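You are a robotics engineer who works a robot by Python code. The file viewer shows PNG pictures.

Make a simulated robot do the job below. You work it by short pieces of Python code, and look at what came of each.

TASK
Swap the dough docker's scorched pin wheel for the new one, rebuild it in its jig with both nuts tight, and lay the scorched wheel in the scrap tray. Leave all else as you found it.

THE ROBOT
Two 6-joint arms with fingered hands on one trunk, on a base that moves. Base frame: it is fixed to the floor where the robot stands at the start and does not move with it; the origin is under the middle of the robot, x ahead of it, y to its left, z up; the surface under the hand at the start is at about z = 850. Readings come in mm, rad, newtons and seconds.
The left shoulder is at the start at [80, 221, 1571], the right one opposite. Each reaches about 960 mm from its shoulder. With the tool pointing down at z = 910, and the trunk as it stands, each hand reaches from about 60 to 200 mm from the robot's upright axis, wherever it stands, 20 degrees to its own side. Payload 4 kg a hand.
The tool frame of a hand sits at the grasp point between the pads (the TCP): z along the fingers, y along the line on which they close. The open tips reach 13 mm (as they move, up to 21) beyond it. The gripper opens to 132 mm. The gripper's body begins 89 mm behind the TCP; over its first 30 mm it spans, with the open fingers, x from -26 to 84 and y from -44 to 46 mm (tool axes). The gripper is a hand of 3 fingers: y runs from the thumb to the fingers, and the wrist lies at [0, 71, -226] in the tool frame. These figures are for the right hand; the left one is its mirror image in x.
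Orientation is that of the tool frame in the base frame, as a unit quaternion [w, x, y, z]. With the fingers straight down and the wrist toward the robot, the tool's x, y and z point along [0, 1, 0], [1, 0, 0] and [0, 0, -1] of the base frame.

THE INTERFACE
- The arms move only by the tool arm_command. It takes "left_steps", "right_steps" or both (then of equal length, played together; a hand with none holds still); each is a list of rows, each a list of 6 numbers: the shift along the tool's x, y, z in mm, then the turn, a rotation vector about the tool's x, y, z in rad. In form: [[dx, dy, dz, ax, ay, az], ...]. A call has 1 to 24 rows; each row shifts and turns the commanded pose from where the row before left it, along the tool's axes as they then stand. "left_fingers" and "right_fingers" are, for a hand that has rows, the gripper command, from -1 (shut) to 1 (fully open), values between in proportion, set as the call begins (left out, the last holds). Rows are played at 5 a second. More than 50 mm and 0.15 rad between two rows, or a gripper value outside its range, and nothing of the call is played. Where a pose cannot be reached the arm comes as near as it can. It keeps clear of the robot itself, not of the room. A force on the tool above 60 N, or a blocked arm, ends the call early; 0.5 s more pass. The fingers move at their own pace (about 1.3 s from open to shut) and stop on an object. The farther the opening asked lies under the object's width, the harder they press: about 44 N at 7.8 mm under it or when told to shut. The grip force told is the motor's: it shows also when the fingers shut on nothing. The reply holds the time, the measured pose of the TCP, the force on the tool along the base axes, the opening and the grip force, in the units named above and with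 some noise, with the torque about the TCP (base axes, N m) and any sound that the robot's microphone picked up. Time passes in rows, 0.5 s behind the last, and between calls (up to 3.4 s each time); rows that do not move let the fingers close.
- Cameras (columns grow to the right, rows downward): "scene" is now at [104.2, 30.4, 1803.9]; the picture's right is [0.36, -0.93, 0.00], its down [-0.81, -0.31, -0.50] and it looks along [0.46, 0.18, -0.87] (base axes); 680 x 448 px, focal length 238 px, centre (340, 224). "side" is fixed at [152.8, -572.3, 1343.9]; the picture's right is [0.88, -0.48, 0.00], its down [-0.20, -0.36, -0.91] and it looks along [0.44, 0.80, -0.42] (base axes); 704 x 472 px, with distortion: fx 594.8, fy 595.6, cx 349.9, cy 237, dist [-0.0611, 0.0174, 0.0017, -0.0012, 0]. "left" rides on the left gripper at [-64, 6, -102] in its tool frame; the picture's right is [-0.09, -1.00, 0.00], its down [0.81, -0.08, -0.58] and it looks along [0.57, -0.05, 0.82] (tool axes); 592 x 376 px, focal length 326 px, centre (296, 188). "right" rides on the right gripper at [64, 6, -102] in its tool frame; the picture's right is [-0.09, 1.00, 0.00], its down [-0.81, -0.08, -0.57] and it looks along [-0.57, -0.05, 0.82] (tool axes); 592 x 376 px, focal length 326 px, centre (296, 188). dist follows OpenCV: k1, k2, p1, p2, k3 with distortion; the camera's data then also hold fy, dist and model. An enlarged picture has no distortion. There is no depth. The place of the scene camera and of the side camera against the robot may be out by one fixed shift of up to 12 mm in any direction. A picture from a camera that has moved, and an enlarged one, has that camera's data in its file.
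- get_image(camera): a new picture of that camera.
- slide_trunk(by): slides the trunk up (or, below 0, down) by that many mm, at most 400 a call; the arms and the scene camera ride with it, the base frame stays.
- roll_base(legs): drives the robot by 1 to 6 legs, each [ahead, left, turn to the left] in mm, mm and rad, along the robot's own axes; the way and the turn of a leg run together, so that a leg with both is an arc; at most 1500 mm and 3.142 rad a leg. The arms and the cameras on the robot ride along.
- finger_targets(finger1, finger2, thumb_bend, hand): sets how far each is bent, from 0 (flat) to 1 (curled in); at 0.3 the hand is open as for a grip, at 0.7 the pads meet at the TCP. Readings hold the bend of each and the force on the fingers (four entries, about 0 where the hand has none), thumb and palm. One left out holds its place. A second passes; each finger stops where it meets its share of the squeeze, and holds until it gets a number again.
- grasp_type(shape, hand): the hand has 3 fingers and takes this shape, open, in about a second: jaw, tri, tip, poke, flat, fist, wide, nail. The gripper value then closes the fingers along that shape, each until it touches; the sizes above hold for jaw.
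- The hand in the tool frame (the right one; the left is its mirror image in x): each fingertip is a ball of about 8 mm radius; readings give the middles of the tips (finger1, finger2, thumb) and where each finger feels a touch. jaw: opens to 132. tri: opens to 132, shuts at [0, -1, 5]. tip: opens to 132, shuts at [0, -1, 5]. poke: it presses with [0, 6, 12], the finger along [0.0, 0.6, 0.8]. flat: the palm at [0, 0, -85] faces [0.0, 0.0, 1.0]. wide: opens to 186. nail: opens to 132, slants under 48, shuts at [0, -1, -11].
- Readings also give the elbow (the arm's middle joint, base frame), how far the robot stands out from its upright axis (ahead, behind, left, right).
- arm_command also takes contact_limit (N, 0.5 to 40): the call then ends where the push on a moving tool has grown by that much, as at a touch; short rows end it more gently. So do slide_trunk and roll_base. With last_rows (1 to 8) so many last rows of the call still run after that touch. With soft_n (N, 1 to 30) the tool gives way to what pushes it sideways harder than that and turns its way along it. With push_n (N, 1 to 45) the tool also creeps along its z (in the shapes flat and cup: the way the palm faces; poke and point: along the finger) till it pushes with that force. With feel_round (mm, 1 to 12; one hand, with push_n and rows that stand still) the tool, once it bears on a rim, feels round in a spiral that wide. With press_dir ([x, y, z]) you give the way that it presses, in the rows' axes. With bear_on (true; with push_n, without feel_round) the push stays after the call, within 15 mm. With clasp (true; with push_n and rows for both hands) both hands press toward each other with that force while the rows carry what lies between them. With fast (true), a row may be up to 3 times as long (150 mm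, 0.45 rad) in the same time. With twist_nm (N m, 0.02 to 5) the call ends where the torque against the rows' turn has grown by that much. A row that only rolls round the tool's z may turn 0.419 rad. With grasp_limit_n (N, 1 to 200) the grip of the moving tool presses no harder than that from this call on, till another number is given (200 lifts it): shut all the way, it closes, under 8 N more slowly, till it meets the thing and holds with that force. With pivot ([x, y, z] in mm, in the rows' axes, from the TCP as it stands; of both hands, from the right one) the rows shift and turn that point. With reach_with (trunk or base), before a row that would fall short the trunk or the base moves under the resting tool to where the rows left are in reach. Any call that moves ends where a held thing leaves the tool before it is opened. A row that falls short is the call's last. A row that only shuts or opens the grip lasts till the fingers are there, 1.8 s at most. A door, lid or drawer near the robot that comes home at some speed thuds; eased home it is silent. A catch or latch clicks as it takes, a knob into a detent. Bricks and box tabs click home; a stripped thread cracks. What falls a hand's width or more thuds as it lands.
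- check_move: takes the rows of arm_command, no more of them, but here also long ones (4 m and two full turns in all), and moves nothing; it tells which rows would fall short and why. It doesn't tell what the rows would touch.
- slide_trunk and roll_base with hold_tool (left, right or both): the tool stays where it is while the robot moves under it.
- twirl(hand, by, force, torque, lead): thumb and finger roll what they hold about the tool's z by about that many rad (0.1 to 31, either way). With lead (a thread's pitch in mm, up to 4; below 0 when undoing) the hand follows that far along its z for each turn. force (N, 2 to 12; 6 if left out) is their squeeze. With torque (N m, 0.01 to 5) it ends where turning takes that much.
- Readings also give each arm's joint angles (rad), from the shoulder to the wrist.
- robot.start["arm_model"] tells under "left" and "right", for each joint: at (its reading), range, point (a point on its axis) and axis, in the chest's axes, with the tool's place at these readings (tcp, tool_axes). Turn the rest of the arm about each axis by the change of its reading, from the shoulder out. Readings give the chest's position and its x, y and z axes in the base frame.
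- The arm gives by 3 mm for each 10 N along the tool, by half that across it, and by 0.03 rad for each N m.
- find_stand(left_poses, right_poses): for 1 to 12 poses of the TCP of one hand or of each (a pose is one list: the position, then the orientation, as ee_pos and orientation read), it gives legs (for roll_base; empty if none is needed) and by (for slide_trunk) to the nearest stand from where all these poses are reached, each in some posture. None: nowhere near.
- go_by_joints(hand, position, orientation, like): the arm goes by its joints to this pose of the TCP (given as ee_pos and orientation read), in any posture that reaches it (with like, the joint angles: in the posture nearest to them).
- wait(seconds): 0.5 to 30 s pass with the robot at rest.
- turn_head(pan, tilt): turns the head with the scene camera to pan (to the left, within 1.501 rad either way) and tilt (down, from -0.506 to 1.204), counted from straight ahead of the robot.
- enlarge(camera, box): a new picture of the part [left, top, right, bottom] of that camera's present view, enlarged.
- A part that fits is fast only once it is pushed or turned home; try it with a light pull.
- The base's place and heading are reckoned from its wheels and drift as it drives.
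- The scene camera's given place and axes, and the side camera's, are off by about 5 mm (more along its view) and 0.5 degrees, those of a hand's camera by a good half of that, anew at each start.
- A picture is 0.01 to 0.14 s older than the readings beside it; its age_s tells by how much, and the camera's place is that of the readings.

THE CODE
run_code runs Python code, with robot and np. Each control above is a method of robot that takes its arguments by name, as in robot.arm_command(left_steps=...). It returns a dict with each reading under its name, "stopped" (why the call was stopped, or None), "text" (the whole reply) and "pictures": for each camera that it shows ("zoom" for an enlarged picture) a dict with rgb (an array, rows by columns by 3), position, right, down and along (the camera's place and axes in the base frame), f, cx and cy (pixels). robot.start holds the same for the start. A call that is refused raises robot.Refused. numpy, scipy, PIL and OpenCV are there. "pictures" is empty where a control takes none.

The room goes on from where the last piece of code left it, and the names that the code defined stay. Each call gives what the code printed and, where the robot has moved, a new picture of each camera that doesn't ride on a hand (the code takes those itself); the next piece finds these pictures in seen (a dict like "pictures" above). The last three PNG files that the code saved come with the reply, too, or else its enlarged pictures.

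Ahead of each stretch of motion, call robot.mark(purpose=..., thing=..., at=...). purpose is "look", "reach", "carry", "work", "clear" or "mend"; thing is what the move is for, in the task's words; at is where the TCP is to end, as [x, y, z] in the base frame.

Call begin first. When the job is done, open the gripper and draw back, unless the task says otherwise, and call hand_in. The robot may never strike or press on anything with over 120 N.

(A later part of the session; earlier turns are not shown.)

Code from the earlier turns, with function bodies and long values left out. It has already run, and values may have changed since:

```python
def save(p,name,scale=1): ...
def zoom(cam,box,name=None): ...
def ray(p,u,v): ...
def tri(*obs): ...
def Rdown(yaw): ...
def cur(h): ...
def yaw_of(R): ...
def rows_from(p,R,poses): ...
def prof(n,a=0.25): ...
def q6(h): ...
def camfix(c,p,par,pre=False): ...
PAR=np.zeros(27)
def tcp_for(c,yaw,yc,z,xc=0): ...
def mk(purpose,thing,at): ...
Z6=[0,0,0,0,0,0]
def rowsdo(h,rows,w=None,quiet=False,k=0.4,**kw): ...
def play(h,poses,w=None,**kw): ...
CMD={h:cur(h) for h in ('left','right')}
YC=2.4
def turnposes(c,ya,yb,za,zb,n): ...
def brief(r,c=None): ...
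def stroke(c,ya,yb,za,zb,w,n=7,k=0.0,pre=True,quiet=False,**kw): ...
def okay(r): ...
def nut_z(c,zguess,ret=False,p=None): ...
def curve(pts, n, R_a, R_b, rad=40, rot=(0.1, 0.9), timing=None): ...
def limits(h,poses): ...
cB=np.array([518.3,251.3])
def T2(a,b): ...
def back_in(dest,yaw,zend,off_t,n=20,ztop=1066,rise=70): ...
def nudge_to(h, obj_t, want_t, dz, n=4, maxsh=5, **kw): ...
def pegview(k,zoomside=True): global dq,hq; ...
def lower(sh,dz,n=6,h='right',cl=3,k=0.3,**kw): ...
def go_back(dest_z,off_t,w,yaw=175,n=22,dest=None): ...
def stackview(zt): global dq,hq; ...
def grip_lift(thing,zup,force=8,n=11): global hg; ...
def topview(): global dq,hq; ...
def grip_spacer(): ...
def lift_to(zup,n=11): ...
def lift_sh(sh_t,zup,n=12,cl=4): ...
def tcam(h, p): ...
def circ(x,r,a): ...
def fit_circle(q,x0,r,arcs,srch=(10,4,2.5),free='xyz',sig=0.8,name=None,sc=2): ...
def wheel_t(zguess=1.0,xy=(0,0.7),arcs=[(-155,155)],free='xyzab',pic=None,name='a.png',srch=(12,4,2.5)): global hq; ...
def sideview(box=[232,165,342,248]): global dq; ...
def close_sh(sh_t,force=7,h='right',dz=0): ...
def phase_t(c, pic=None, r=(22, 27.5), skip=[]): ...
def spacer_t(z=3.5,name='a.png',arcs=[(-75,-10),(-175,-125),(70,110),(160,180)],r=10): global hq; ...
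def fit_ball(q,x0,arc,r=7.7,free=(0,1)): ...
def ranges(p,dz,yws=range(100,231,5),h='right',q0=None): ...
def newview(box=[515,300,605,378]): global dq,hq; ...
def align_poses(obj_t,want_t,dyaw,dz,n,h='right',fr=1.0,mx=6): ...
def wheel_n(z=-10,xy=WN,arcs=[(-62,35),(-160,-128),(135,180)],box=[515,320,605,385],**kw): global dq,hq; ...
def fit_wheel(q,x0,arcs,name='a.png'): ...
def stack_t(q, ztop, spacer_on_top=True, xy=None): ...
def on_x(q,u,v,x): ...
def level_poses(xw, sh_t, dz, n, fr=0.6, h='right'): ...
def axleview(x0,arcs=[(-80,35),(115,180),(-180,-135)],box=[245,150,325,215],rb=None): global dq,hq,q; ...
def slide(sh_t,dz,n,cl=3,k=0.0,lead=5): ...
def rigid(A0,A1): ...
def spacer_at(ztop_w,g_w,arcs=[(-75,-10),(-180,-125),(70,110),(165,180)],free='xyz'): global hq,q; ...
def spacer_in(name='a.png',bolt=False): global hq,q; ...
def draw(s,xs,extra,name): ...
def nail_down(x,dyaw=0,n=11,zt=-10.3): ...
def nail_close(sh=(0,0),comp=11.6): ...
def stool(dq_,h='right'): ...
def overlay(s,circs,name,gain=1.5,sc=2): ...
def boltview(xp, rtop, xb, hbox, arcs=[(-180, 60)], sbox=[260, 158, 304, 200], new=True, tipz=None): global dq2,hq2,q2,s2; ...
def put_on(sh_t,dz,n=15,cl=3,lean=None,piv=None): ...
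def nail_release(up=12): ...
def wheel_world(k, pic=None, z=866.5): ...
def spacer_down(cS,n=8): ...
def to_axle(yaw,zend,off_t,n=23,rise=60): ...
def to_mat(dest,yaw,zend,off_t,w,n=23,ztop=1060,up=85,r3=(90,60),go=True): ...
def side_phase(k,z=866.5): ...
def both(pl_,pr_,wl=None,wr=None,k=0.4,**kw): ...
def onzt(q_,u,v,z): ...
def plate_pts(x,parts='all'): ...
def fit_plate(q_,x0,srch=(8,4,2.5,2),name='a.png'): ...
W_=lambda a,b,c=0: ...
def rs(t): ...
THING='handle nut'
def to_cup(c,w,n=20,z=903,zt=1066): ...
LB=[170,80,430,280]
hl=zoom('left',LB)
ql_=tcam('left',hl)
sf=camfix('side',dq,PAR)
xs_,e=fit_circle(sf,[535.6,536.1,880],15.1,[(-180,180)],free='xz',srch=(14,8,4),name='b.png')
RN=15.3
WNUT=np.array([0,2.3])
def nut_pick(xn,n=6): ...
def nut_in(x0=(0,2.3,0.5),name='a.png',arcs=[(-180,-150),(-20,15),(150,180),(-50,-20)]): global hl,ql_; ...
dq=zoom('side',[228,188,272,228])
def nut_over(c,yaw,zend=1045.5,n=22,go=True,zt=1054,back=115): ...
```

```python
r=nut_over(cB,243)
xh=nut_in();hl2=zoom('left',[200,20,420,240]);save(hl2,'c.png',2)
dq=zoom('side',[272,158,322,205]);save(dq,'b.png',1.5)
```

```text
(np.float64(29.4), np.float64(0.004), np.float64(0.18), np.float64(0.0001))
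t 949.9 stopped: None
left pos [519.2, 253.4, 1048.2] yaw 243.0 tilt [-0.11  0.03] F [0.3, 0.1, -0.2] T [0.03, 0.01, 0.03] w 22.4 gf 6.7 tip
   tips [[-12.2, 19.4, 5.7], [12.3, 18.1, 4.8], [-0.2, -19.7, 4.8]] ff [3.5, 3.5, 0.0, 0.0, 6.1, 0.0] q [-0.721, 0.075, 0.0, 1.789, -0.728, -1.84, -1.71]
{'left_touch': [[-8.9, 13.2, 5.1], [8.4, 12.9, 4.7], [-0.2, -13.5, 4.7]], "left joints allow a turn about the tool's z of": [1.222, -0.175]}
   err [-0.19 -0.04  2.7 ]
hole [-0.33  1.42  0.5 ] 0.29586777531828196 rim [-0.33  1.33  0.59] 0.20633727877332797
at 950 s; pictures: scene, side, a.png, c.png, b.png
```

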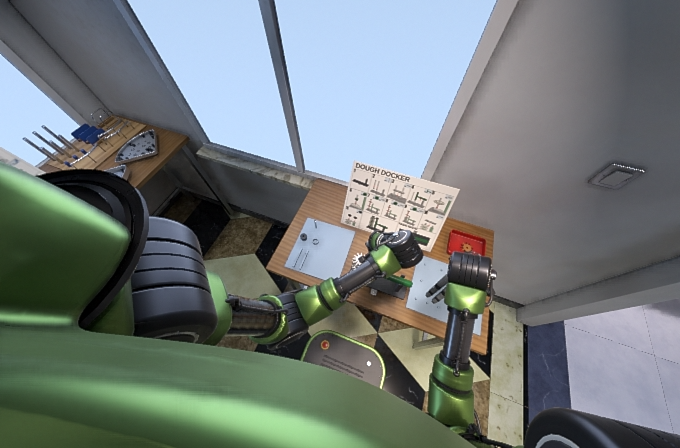

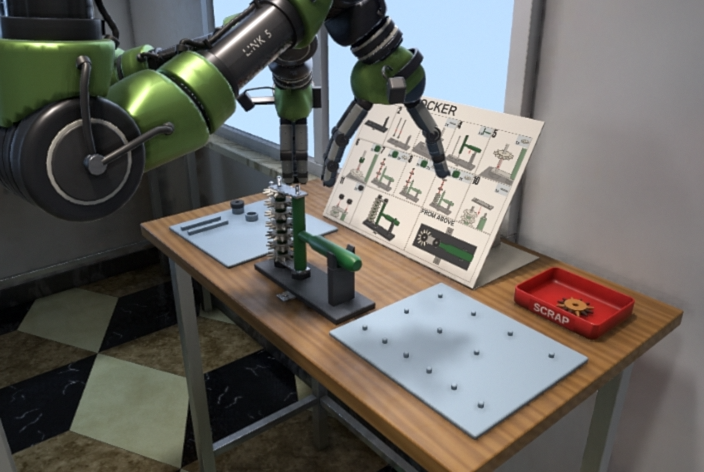

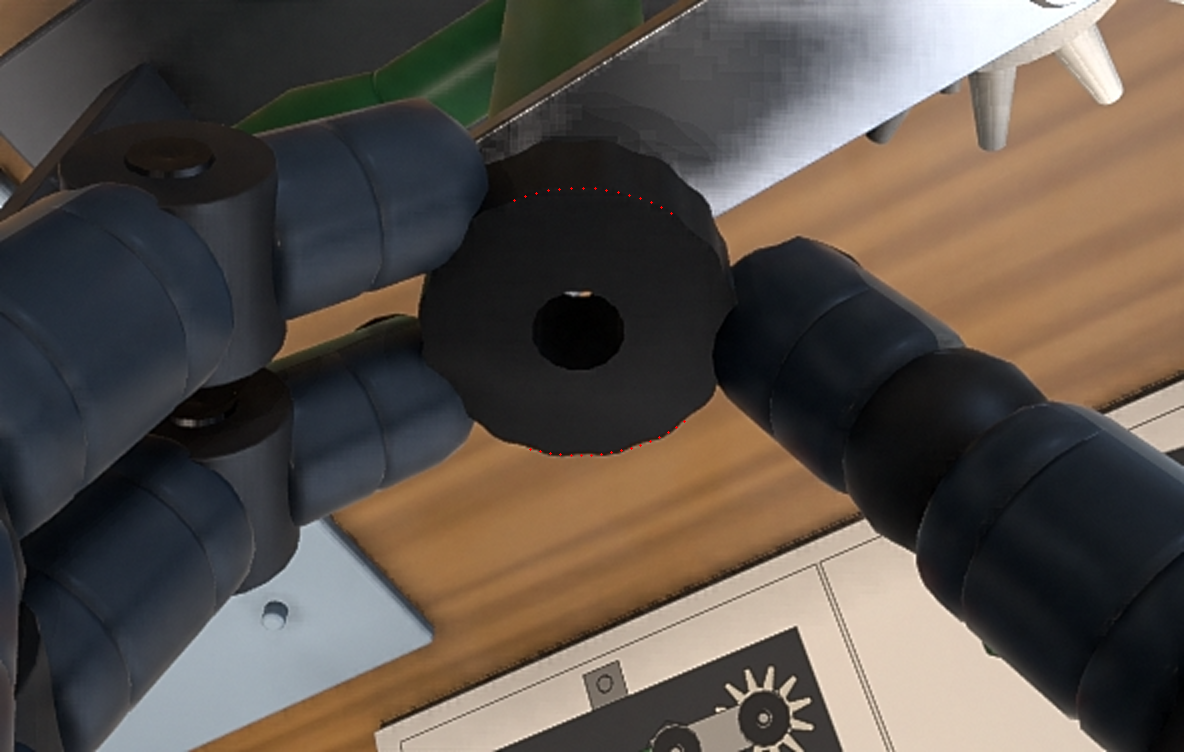

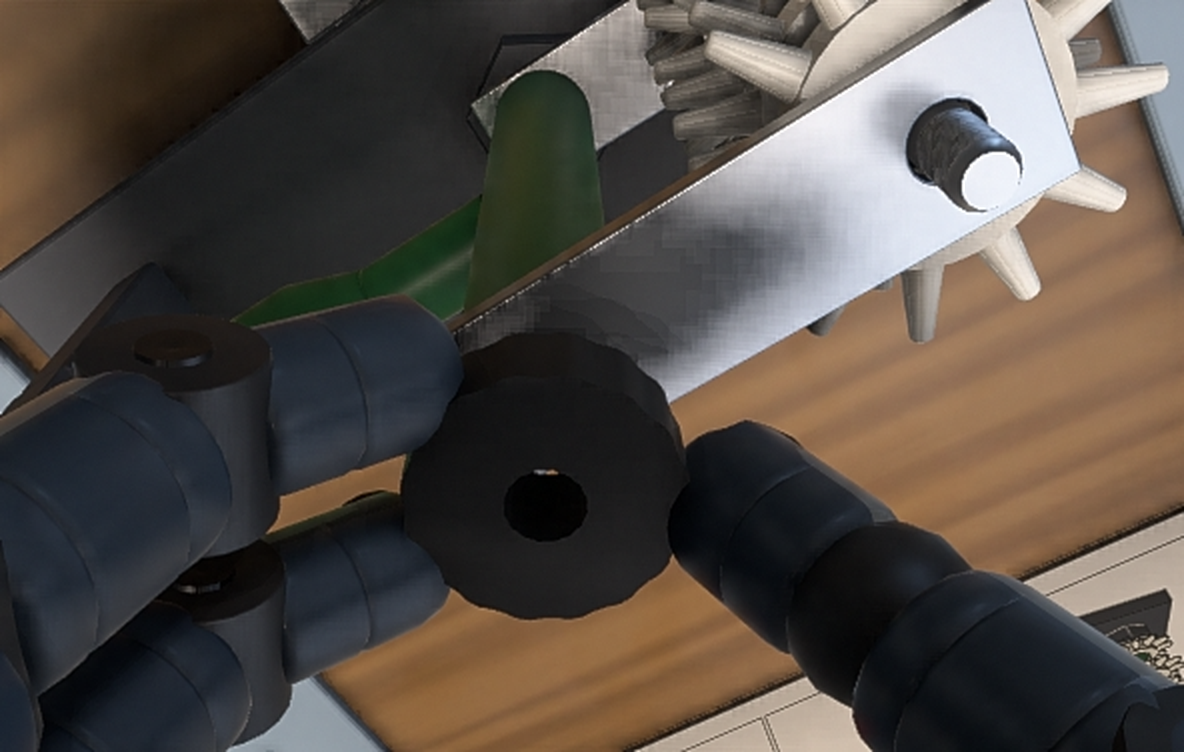

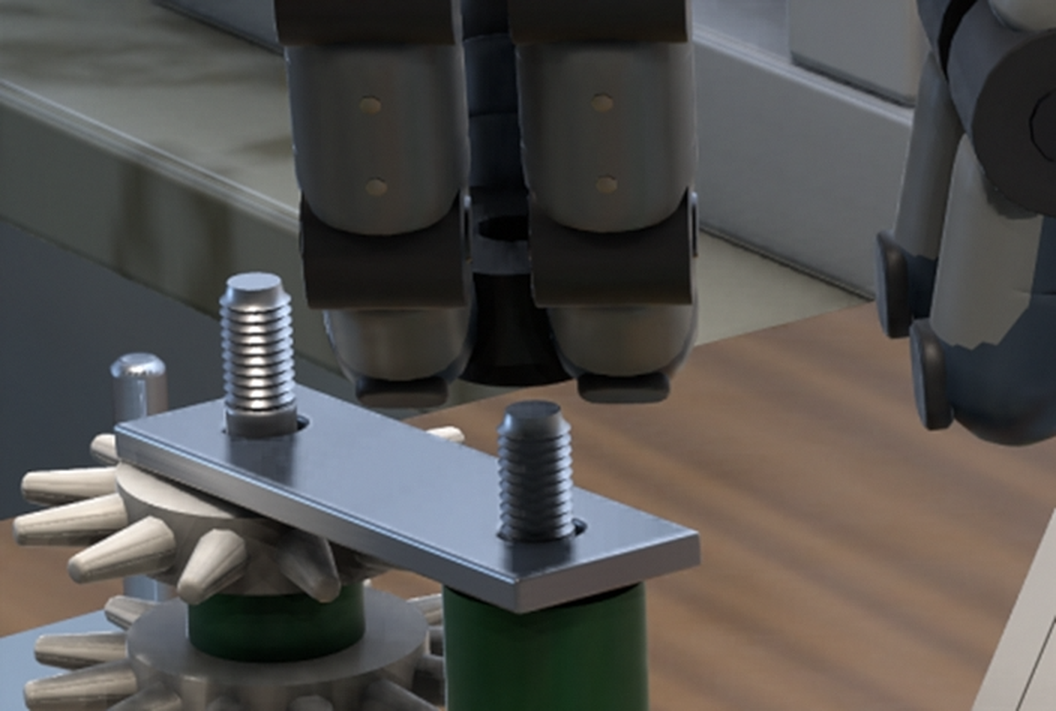

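```python
q_=tcam('left',hl2);p,R_=cur('left');sp=stool(dq,'left')
xn_=np.r_[xh[:3],0,0]
xo,e=fit_circle(sp,xn_,4.35,[(-180,-30),(100,180)],free='xz',srch=(24,12,6,3),name='b.png');print('side sees hole',xo,e);sp['position']=sp['position']-(xo[:3]-xn_[:3])
TA,res=tri((q_,992/2,181/2),(sp,254/1.5,281/1.5));print('A tip',TA,res)
dAB=R_.T@np.r_[9.7,-54.6,0.4];print('B from A',TA+dAB)
o_,d_=ray(sp,533/1.5,410/1.5)
for yb in (0,1.5,3,4.5): print('B side ray',o_+d_*(yb-o_[1])/d_[1])
zp=TA[2]+14.5
E=[onzt(q_,u/2,v/2,z_) for u,v,z_ in [(455,333,zp-0.3),(900,71,zp+1.8),(675,397,zp),(1080,168,zp+2.6)]];print(np.round(E,1))
u1=E[1]-E[0];u2=E[3]-E[2];print(np.degrees(np.arctan2(u1[1],u1[0])),np.degrees(np.arctan2(u2[1],u2[0])),np.degrees(np.arctan2(-dAB[1],-dAB[0])))
for zz in (45,60):
    o1,d1_=ray(q_,468/2,290/2);o2,d2_=ray(q_,603/2,215/2)
o1,a1=ray(q_,470/2,280/2);_,b1=ray(q_,495/2,120/2);_,a2=ray(q_,603/2,210/2);_,b2=ray(q_,592/2,120/2)
n1=np.cross(a1,b1);n1/=np.linalg.norm(n1);n2=np.cross(a2,b2);n2/=np.linalg.norm(n2);nm=n1+n2;nm/=np.linalg.norm(nm)
for xb in (0,1): print('post axis y at x',xb,o1[1]-(nm[0]*(xb-o1[0])+nm[2]*(60-o1[2]))/nm[1])
print('world',R_.T@(np.r_[cB,1025.7]-p),R_.T@(np.r_[cB,1025.7]-CMD['left'][0]))
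```

```text
side sees hole [-0.37  1.42  2.82  0.    0.  ] 0.31227886713758773
A tip [-32.71 -43.79  21.52] [0.05, 0.05]
B from A [ 0.69  0.48 21.08]
B side ray [ 0.32  0.   21.53]
B side ray [ 0.4  1.5 21. ]
B side ray [ 0.49  3.   20.46]
B side ray [ 0.57  4.5  19.93]
[[ -3.7  13.6  35.7]
 [-39.8 -36.   37.8]
 [  2.9 -16.5  36. ]
 [-30.9 -61.1  38.6]]
-126.00142542028868 -127.11833449688521 -127.03326871391222
post axis y at x 0 2.1532195695505507
post axis y at x 1 2.0792232848718033
world [ 0.19  2.27 22.5 ] [ 0.1   2.34 20.88]
at 950 s; pictures: b.png
```

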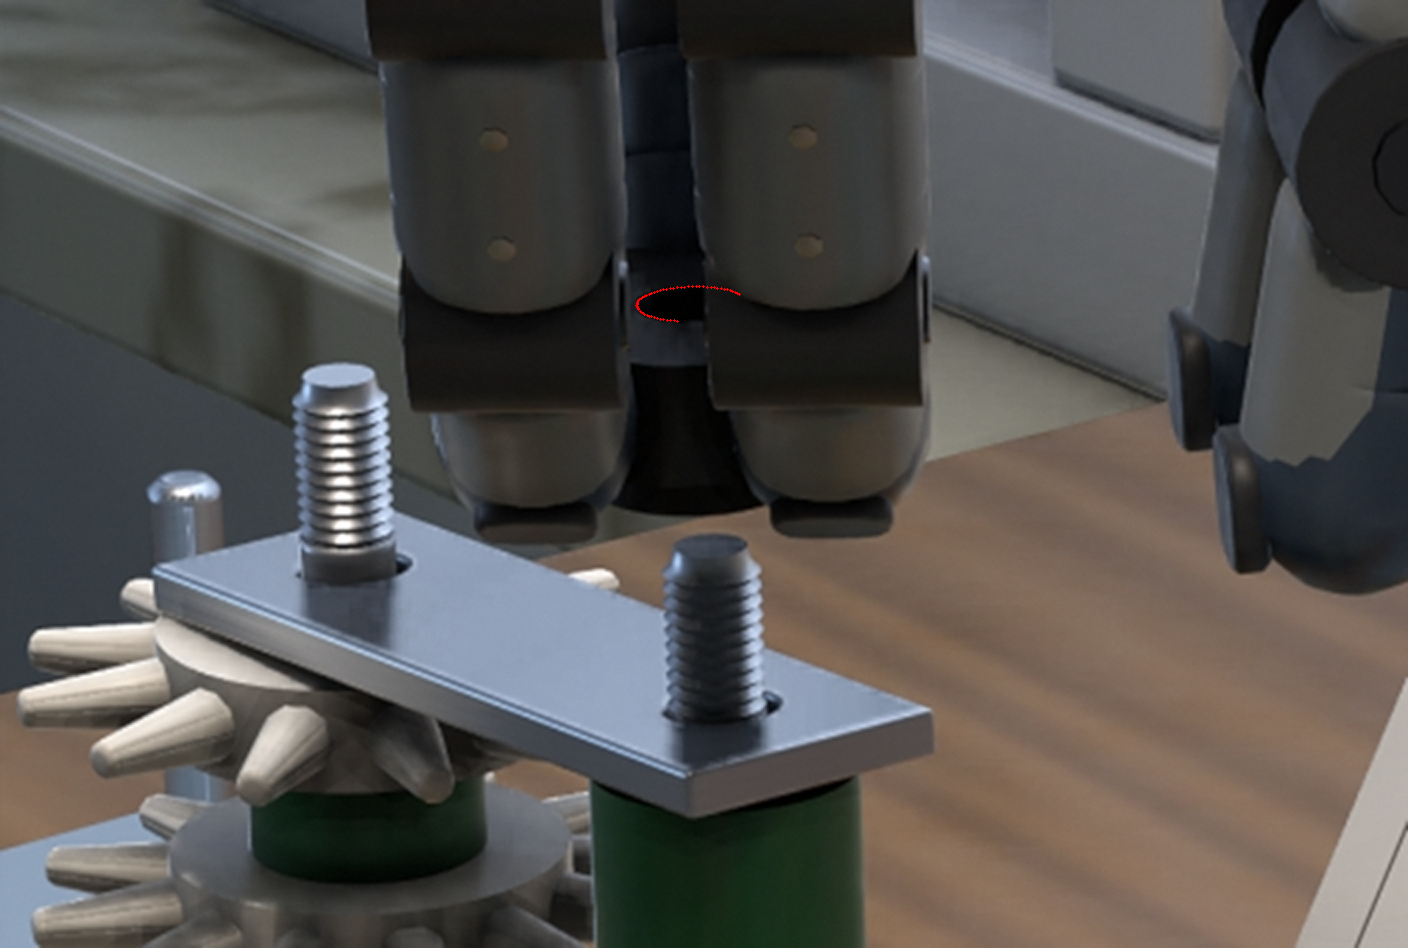

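```python
def nut_lower(sh_t,dz,n=8,cl=2.5):
    p0,R_=CMD['left'];sh=R_@np.r_[sh_t,0];sh[2]=0
    poses=[(p0+sh*0.7+[0,0,-0.7],R_)]+[(p0+sh+[0,0,-0.7+(dz+0.7)*x_],R_) for x_ in prof(n,0.35)]
    mk('carry',THING,poses[-1][0]);return play('left',poses,k=0.0,contact_limit=cl)
r=nut_lower((0.75,0.15),-15.6)
xh=nut_in(xh[:3]);dq=zoom('side',[272,163,322,210]);save(dq,'b.png',1.5)
```

```text
t 952.7 stopped: stopped in row 9 (left hand): the force on the tool changed by as much as was asked; the commanded pose now lies on the row's line, as far along as the tool got
left pos [519.4, 253.1, 1031.8] yaw 243.0 tilt [-0.14 -0.08] F [0.1, -0.7, 0.7] T [-0.04, 0.03, -0.01] w 23.1 gf 16.6 tip
   tips [[-11.8, 17.8, 4.2], [12.6, 18.1, 3.8], [0.0, -19.4, 3.3]] ff [8.5, 8.6, 0.0, 0.0, 15.0, 0.0] q [-0.717, 0.07, 0.0, 1.751, -0.719, -1.806, -1.682]
{'left_touch': [[-9.2, 14.0, 5.0], [7.9, 13.4, 4.2], [0.1, -13.5, 3.0]], "left joints allow a turn about the tool's z of": [1.222, -0.349], 'stopped in row 9 (left hand)': "the force on the tool changed by as much as was asked; the commanded pose now lies on the row's line, as far along as the tool got"}
   err [-0.51  0.15  0.82]
hole [0.19 1.8  0.5 ] 0.43003362400578726 rim [-0.74  1.87 -0.8 ] 0.2631728328616762
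at 953 s; pictures: scene, side, a.png, b.png
```

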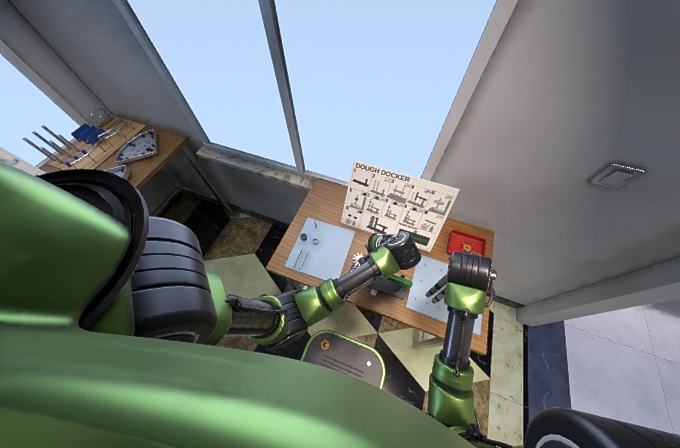

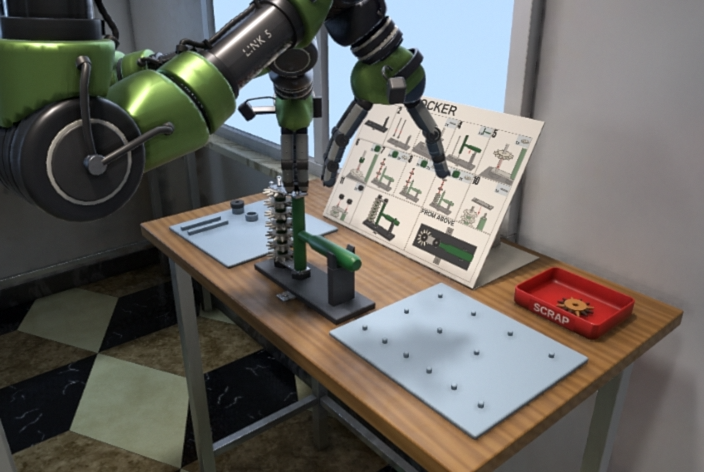

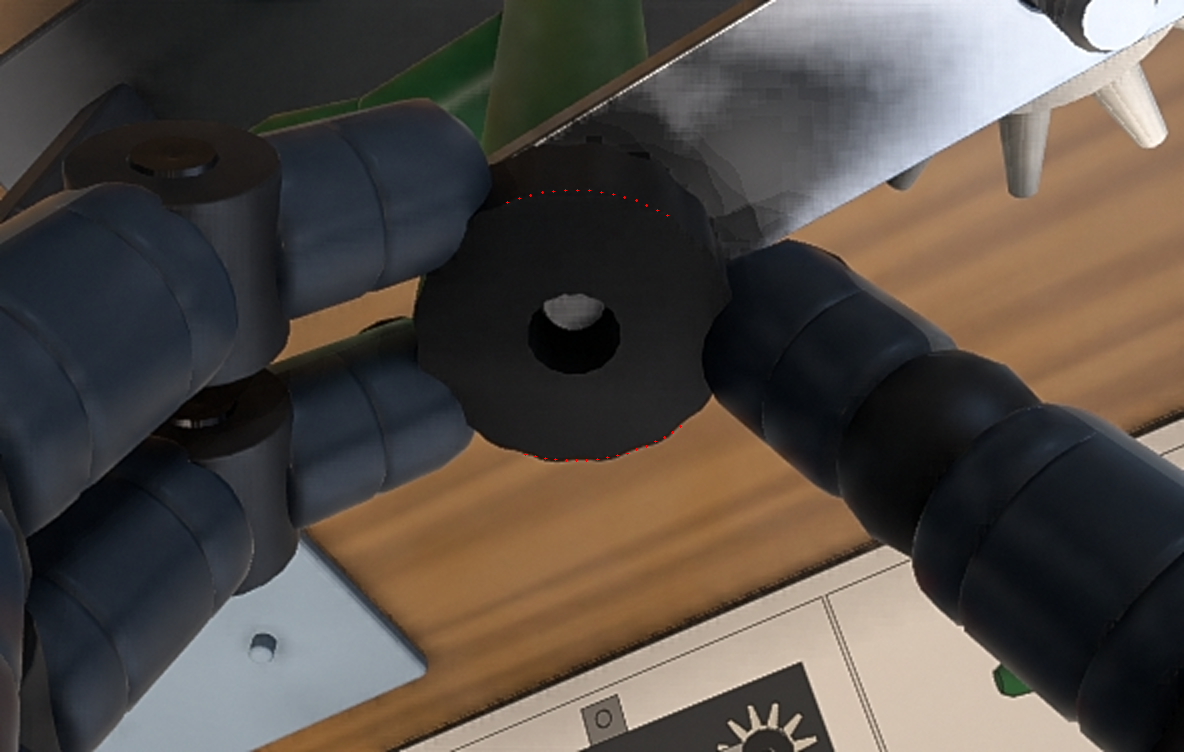

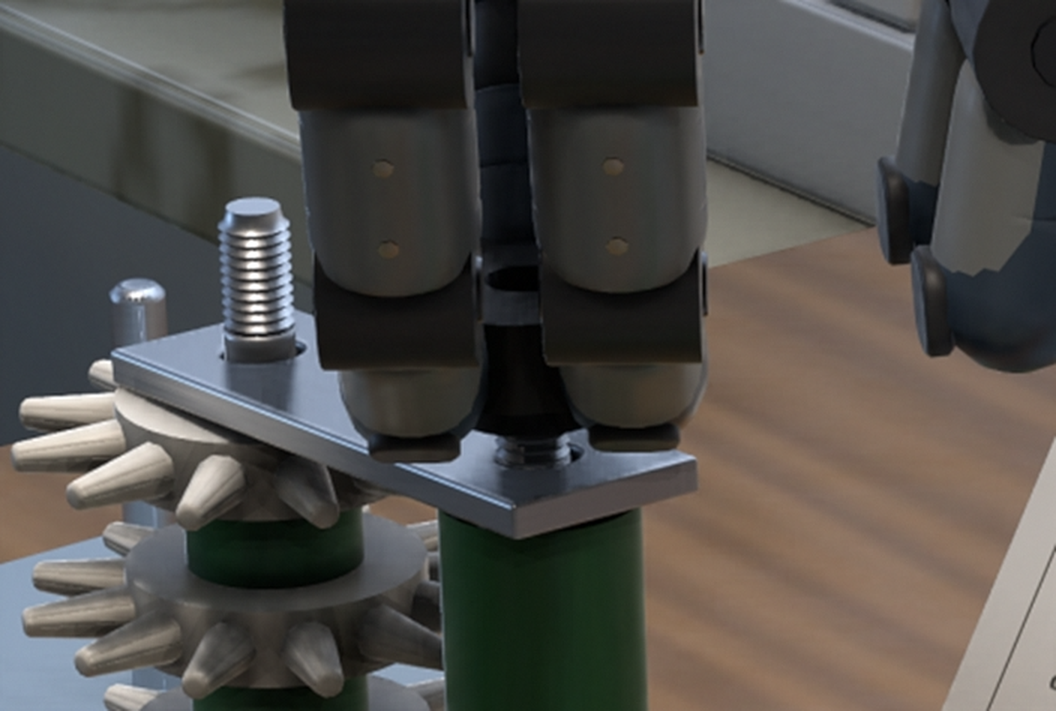

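```python
(z0,du,sc),pp=nut_z(cB,1031.2,True);print('before',z0,du,sc)
p0,R_=CMD['left'];print(p0,p0+R_@[0,YC,0])
mk('work',THING,tcp_for(cB,174,YC,1030.6))
r=stroke(cB,243,174,p0[2],p0[2]-0.9,20.5,n=9,pre=False,k=0.2)
(z1,du,sc),pp=nut_z(cB,1031.0,True);print('after',z1,du,sc);save(pp,'b.png',1.5)
xh=nut_in(xh[:3])
```

```text
before 1031.499999999985 -0.02337016697727586 0.6200636029243469
[ 519.4  253.1 1031.8] [ 518.31  250.96 1031.81]
955.1  ctr [  -0.09    0.35 1030.99] yaw 174 F [-0.7, -0.2, 1.5] Tz 0.04 w 23.1 g 9.2 y [19.0, 18.1, -18.8]
after 1031.599999999985 0.4086160623708882 0.9726513028144836
hole [0.21 1.67 0.5 ] 0.5013034783517926 rim [-1.53  1.7  -1.93] 0.3450776924969332
at 955 s; pictures: scene, side, b.png, a.png
```

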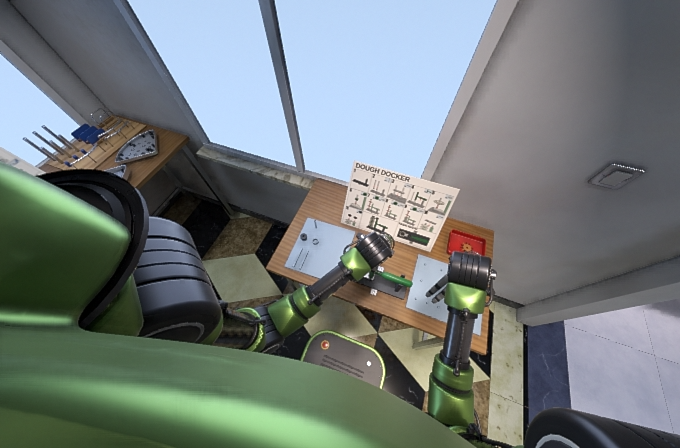

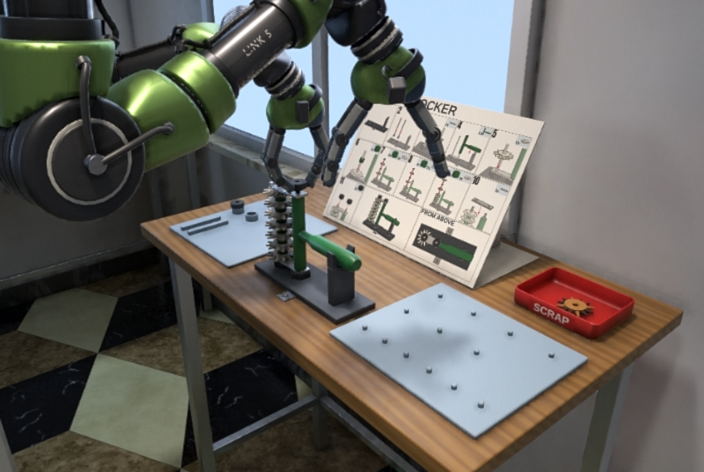

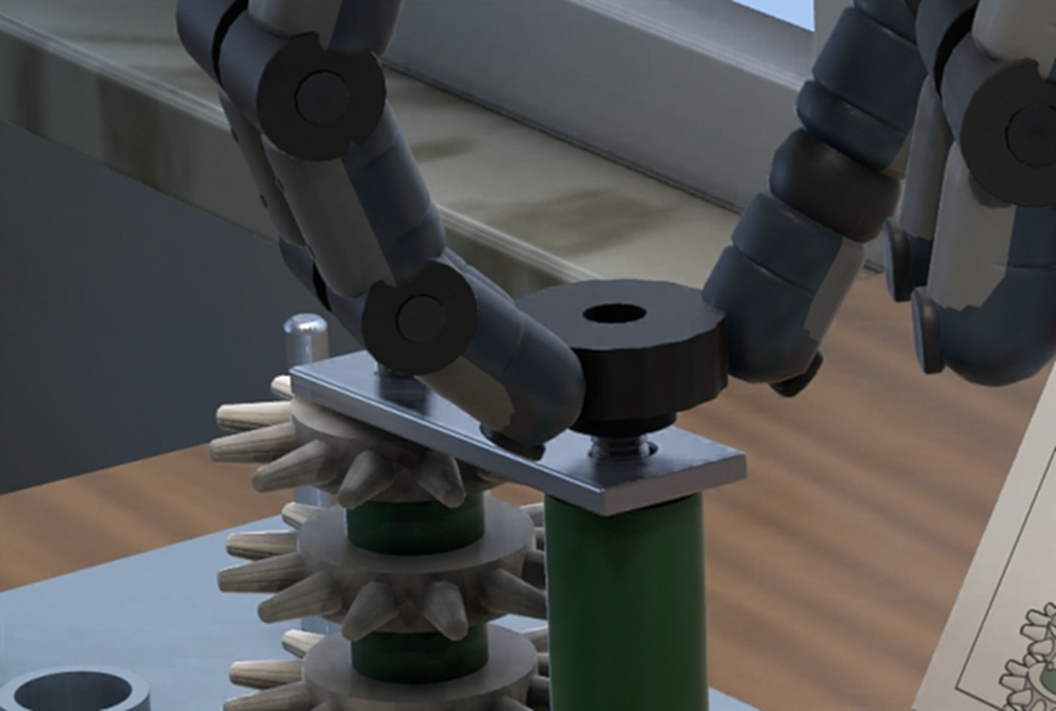

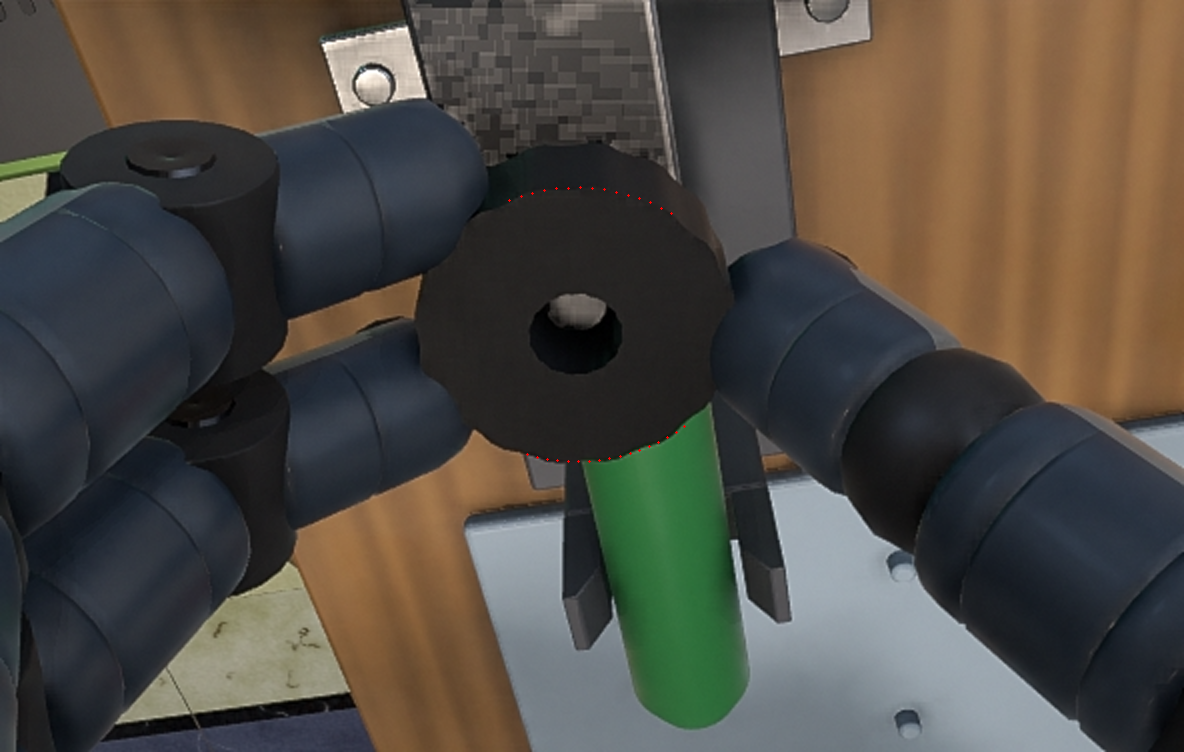

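```python
HIST=[]
def doup(c,ya,yb,nst,z,zstop,n=8,wo=40,wc=20.5,sink=1.0,zmin=1027.0):
    # ya: the heading where a stroke begins (high), yb: where it ends (low); the hand is at yb, closed or open
    global pp
    for i in range(nst):
        zh=max(z+0.8,zmin+0.5);zc=CMD['left'][0][2]
        r=stroke(c,yb,ya,zc,zh,wo,k=0.2,quiet=True,n=n)
        if not okay(r): brief(r,c);print('CHECK open');return z
        r=stroke(c,ya,yb,zh,max(zh-sink,zmin),wc,n=n,k=0.1)
        (zm,du,sc),pp=nut_z(c,z-0.3,True);print('   nut top %.2f side %.1f score %.2f'%(zm,du,sc));HIST.append((r['time_s'],zm,r['left_torque'][2]))
        if not okay(r) or sc<0.55 or abs(du)>2.5 or abs(zm-z+0.3)>1.3 or abs(r['left_torque'][2])>0.13: print('CHECK');return z if sc<0.55 else zm
        z=zm
        if z<zstop: break
    return z
mk('work',THING,tcp_for(cB,174,YC,1030))
zB=doup(cB,256,174,3,1031.6,1027.2);save(pp,'b.png',1.5)
```

```text
961.3  ctr [   0.01   -0.25 1032.29] yaw 174 F [-0.4, 0.1, 0.5] Tz 0.01 w 24.2 g 16.6 y [17.9, 18.5, -18.5]
   nut top 1031.05 side 1.2 score 0.98
967.5  ctr [  -1.09    0.15 1031.31] yaw 174 F [-0.5, 0.3, 0.4] Tz 0.02 w 24.9 g 25.5 y [18.2, 19.6, -17.7]
   nut top 1030.55 side 0.4 score 0.98
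973.4  ctr [  -1.59   -0.45 1030.7 ] yaw 174 F [-0.2, 0.5, 0.5] Tz 0.02 w 25.0 g 24.3 y [19.5, 18.8, -16.7]
   nut top 1030.25 side -1.1 score 0.98
at 973 s; pictures: scene, side, b.png
```

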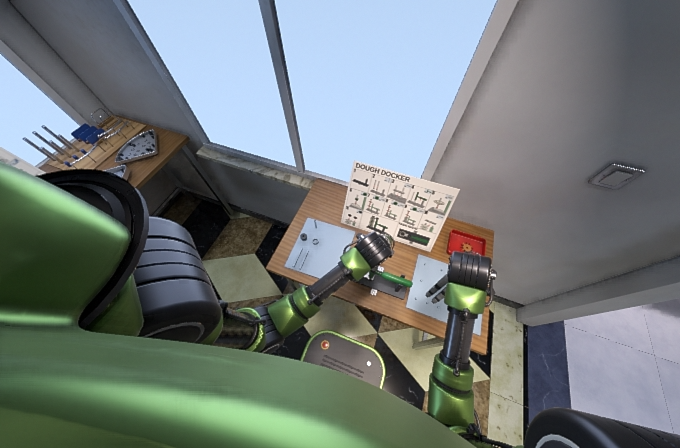

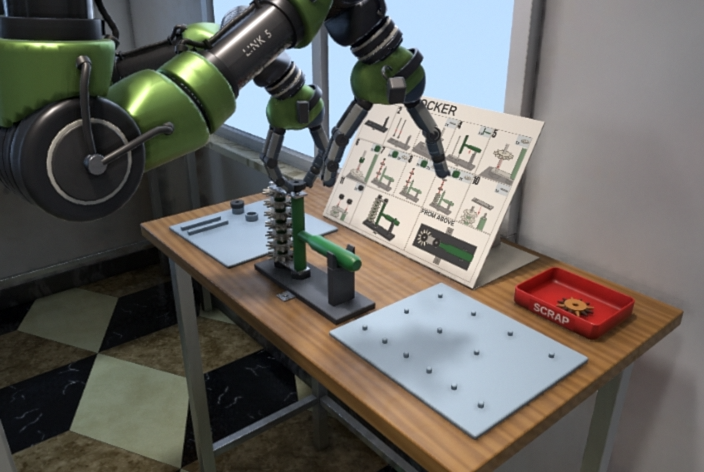

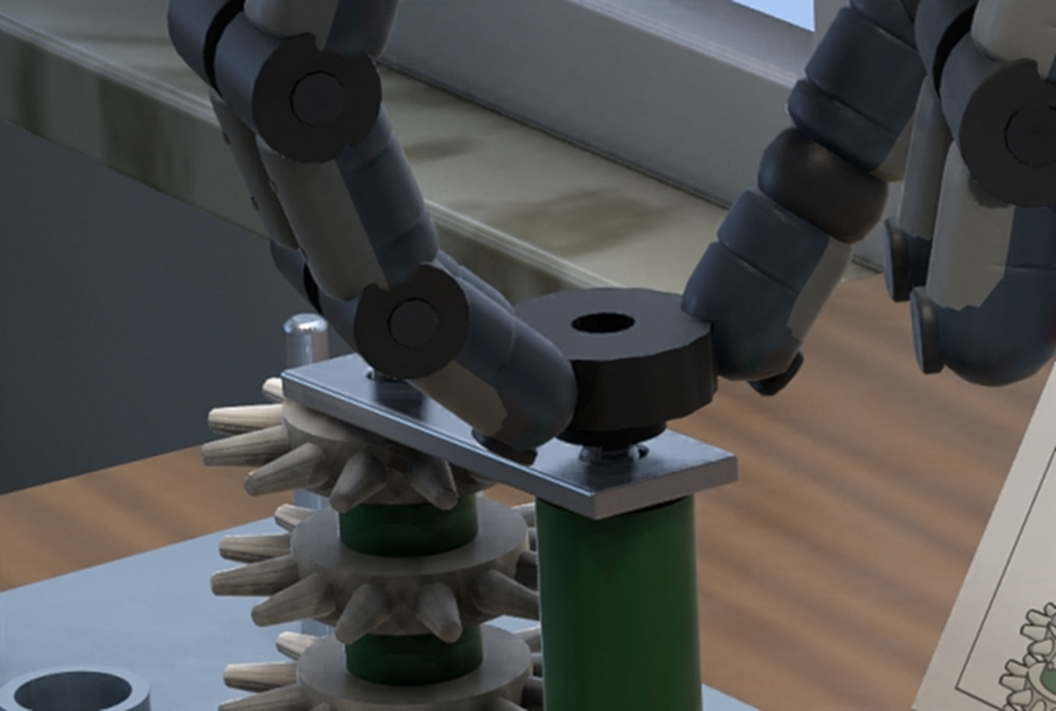

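```python
mk('work',THING,tcp_for(cB,174,YC,1028))
zB=doup(cB,256,174,7,zB,1027.3);save(pp,'b.png',1.5)
```

```text
979.6  ctr [  -0.79   -1.35 1029.6 ] yaw 174 F [0.2, 0.2, 1.0] Tz 0.02 w 23.7 g 19.2 y [19.1, 18.9, -18.0]
   nut top 1029.95 side 0.3 score 0.98
985.7  ctr [   0.41   -0.25 1029.51] yaw 174 F [-0.5, 0.4, 0.8] Tz 0.01 w 24.7 g 18.2 y [18.2, 18.0, -19.0]
   nut top 1030.05 side 1.8 score 0.98
992.0  ctr [  -0.49   -0.86 1030.2 ] yaw 174 F [0.1, -0.3, 0.0] Tz 0.05 w 23.3 g 15.0 y [18.2, 18.1, -19.0]
   nut top 1029.90 side 0.3 score 0.97
998.1  ctr [  -1.09   -0.36 1029.31] yaw 174 F [0.0, 0.6, -0.1] Tz 0.02 w 25.0 g 24.8 y [18.2, 18.5, -18.0]
   nut top 1028.90 side -0.6 score 0.99
1004.6  ctr [  -0.49   -0.84 1028.2 ] yaw 174 F [-0.6, 0.4, 1.9] Tz 0.02 w 23.6 g 18.0 y [17.3, 17.6, -19.9]
   nut top 1029.30 side 1.8 score 0.98
1010.7  ctr [  -0.59   -0.74 1028.82] yaw 174 F [0.3, 0.5, 0.7] Tz 0.03 w 25.7 g 29.3 y [17.8, 17.7, -18.2]
   nut top 1028.55 side 0.1 score 0.98
1016.7  ctr [   0.21   -0.44 1026.49] yaw 174 F [0.6, -0.1, 1.4] Tz 0.04 w 23.0 g 15.2 y [19.5, 18.9, -18.6]
   nut top 1028.45 side 0.7 score 0.99
at 1017 s; pictures: scene, side, b.png
```

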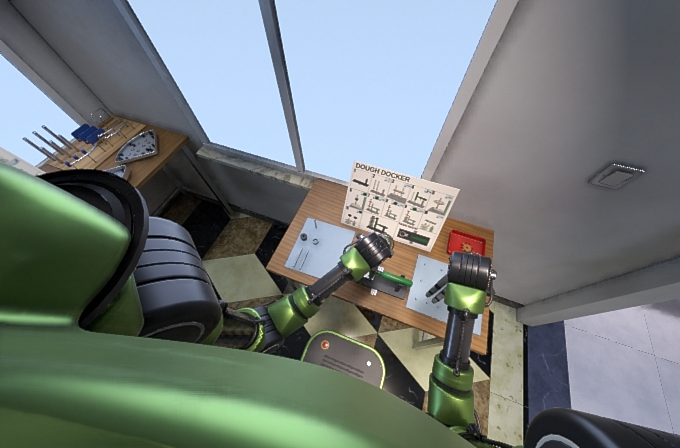

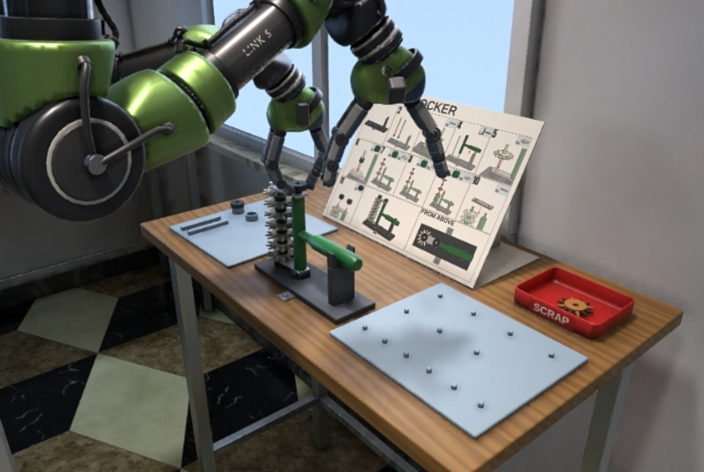

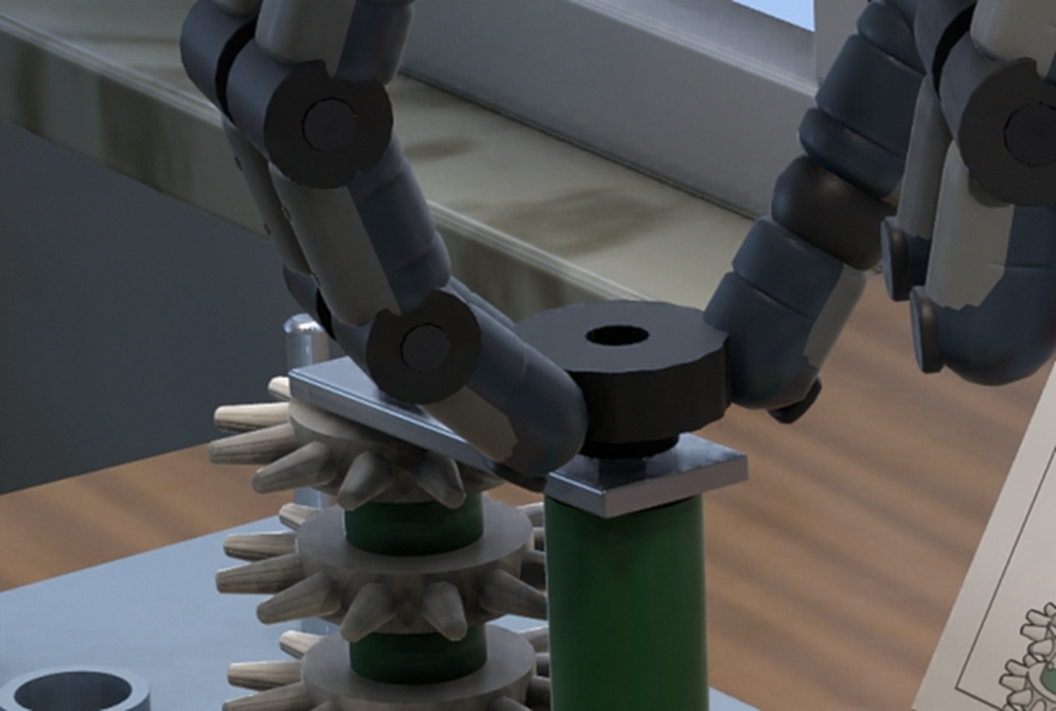

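```python
mk('work',THING,tcp_for(cB,174,YC,1027.5))
zB=doup(cB,256,174,4,zB,1027.25,zmin=1027.5,sink=0.7);save(pp,'b.png',1.5)
hl=zoom('left',[240,130,350,210]);save(hl,'a.png',1.5)
```

```text
1023.1  ctr [  -0.79   -1.14 1028.29] yaw 174 F [0.1, -0.5, 0.4] Tz 0.04 w 24.2 g 14.8 y [19.4, 17.8, -19.0]
   nut top 1028.10 side -0.2 score 0.98
1029.5  ctr [   0.81   -0.64 1028.81] yaw 174 F [-1.4, 0.4, 2.0] Tz 0.0 w 24.6 g 23.6 y [17.5, 19.5, -18.3]
   nut top 1027.65 side 0.7 score 0.99
1035.7  ctr [  -0.59   -0.36 1027.61] yaw 174 F [-0.5, 0.5, -0.8] Tz 0.01 w 24.7 g 23.7 y [17.3, 17.5, -19.2]
   nut top 1027.35 side 0.7 score 0.95
1042.1  ctr [   0.41   -0.54 1027.3 ] yaw 174 F [-0.3, 0.3, 0.8] Tz 0.03 w 23.5 g 12.1 y [19.4, 19.0, -19.1]
   nut top 1027.45 side 0.7 score 0.92
at 1042 s; pictures: scene, side, b.png, a.png
```

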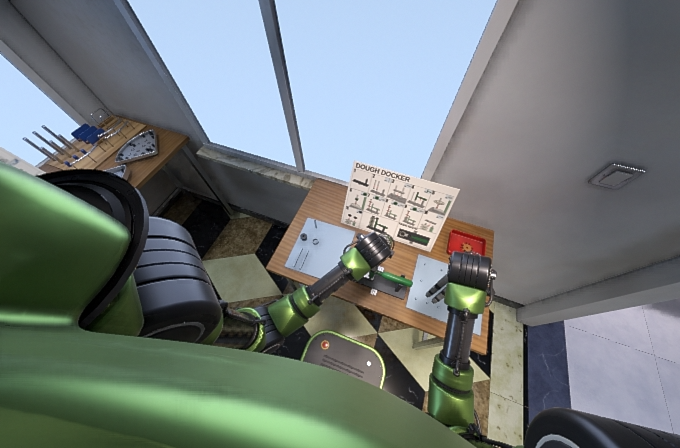

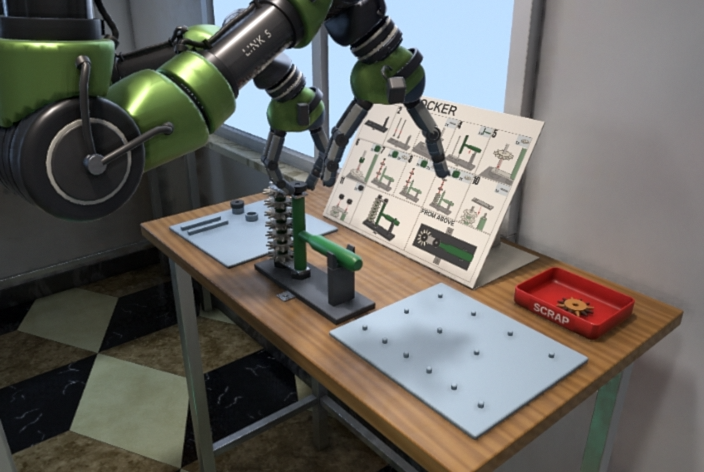

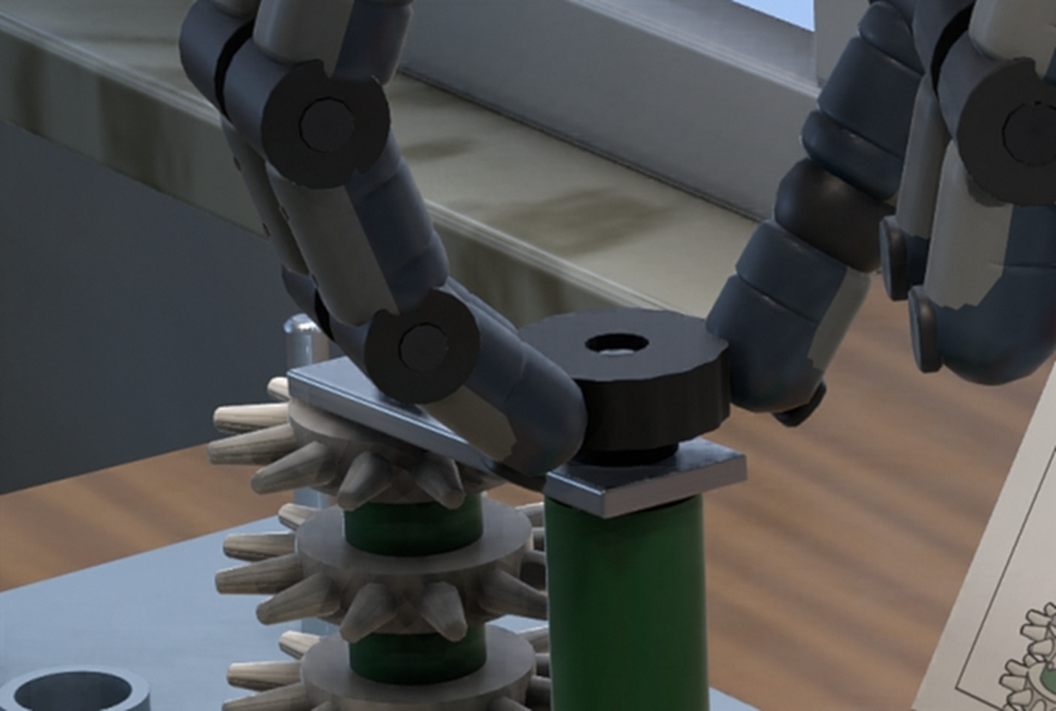

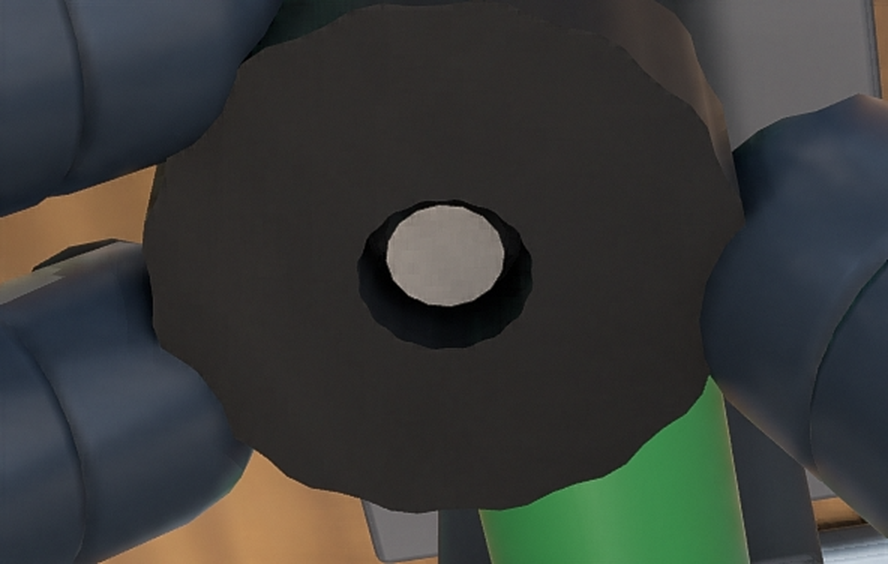

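```python
def firm(c,ya,yb,zh,tq=0.3,n=13,wc=12,back=True):
    global pp
    if back:
        p0,R_=CMD['left'];r=stroke(c,yaw_of(R_),ya,p0[2],zh,40,k=0.2,quiet=True,n=8)
        if not okay(r): brief(r,c);print('CHECK open');return r
    rows=[Z6,Z6]+rows_from(*CMD['left'],turnposes(c,ya,yb,zh,zh-0.3,n))
    r=rowsdo('left',rows,w=wc,quiet=True,k=0.1,twist_nm=tq);brief(r,c);print('   tips',r['left_fingertips'],r['left_finger forces'],'T',r['left_torque'])
    return r
mk('work',THING,tcp_for(cB,174,YC,1027.5))
for i in range(2):
    r=firm(cB,256,174,1027.8)
    (zm,du,sc),pp=nut_z(cB,1026.9,True);print('   nut top %.2f side %.1f score %.2f'%(zm,du,sc))
    if not okay(r) or abs(r['left_torque'][2])>0.1: break
save(pp,'b.png',1.5);hl=zoom('left',LB);save(hl,'a.png',1.5)
```

```text
1049.3  ctr [  -0.39    1.24 1026.31] yaw 174 F [-0.4, 0.5, -0.2] Tz 0.07 w 24.5 g 44.2 y [18.1, 19.1, -16.9]
   tips [[-12.3, 18.1, 4.5], [12.1, 19.1, 3.9], [-0.2, -16.9, 1.9]] [21.3, 22.9, 0.0, 0.0, 40.1, 0.0] T [0.04, 0.1, 0.07]
   nut top 1027.00 side -1.7 score 0.87
1056.5  ctr [  -1.69   -0.66 1027.12] yaw 174 F [-0.5, 1.4, 0.2] Tz 0.04 w 21.6 g 30.3 y [17.7, 18.0, -18.4]
   tips [[-12.2, 17.7, 5.4], [11.9, 18.0, 4.8], [-0.1, -18.4, 3.6]] [16.2, 18.0, 0.0, 0.1, 30.2, 0.1] T [-0.02, 0.08, 0.04]
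   nut top 1026.50 side -0.0 score 0.79
at 1056 s; pictures: scene, side, b.png, a.png
```

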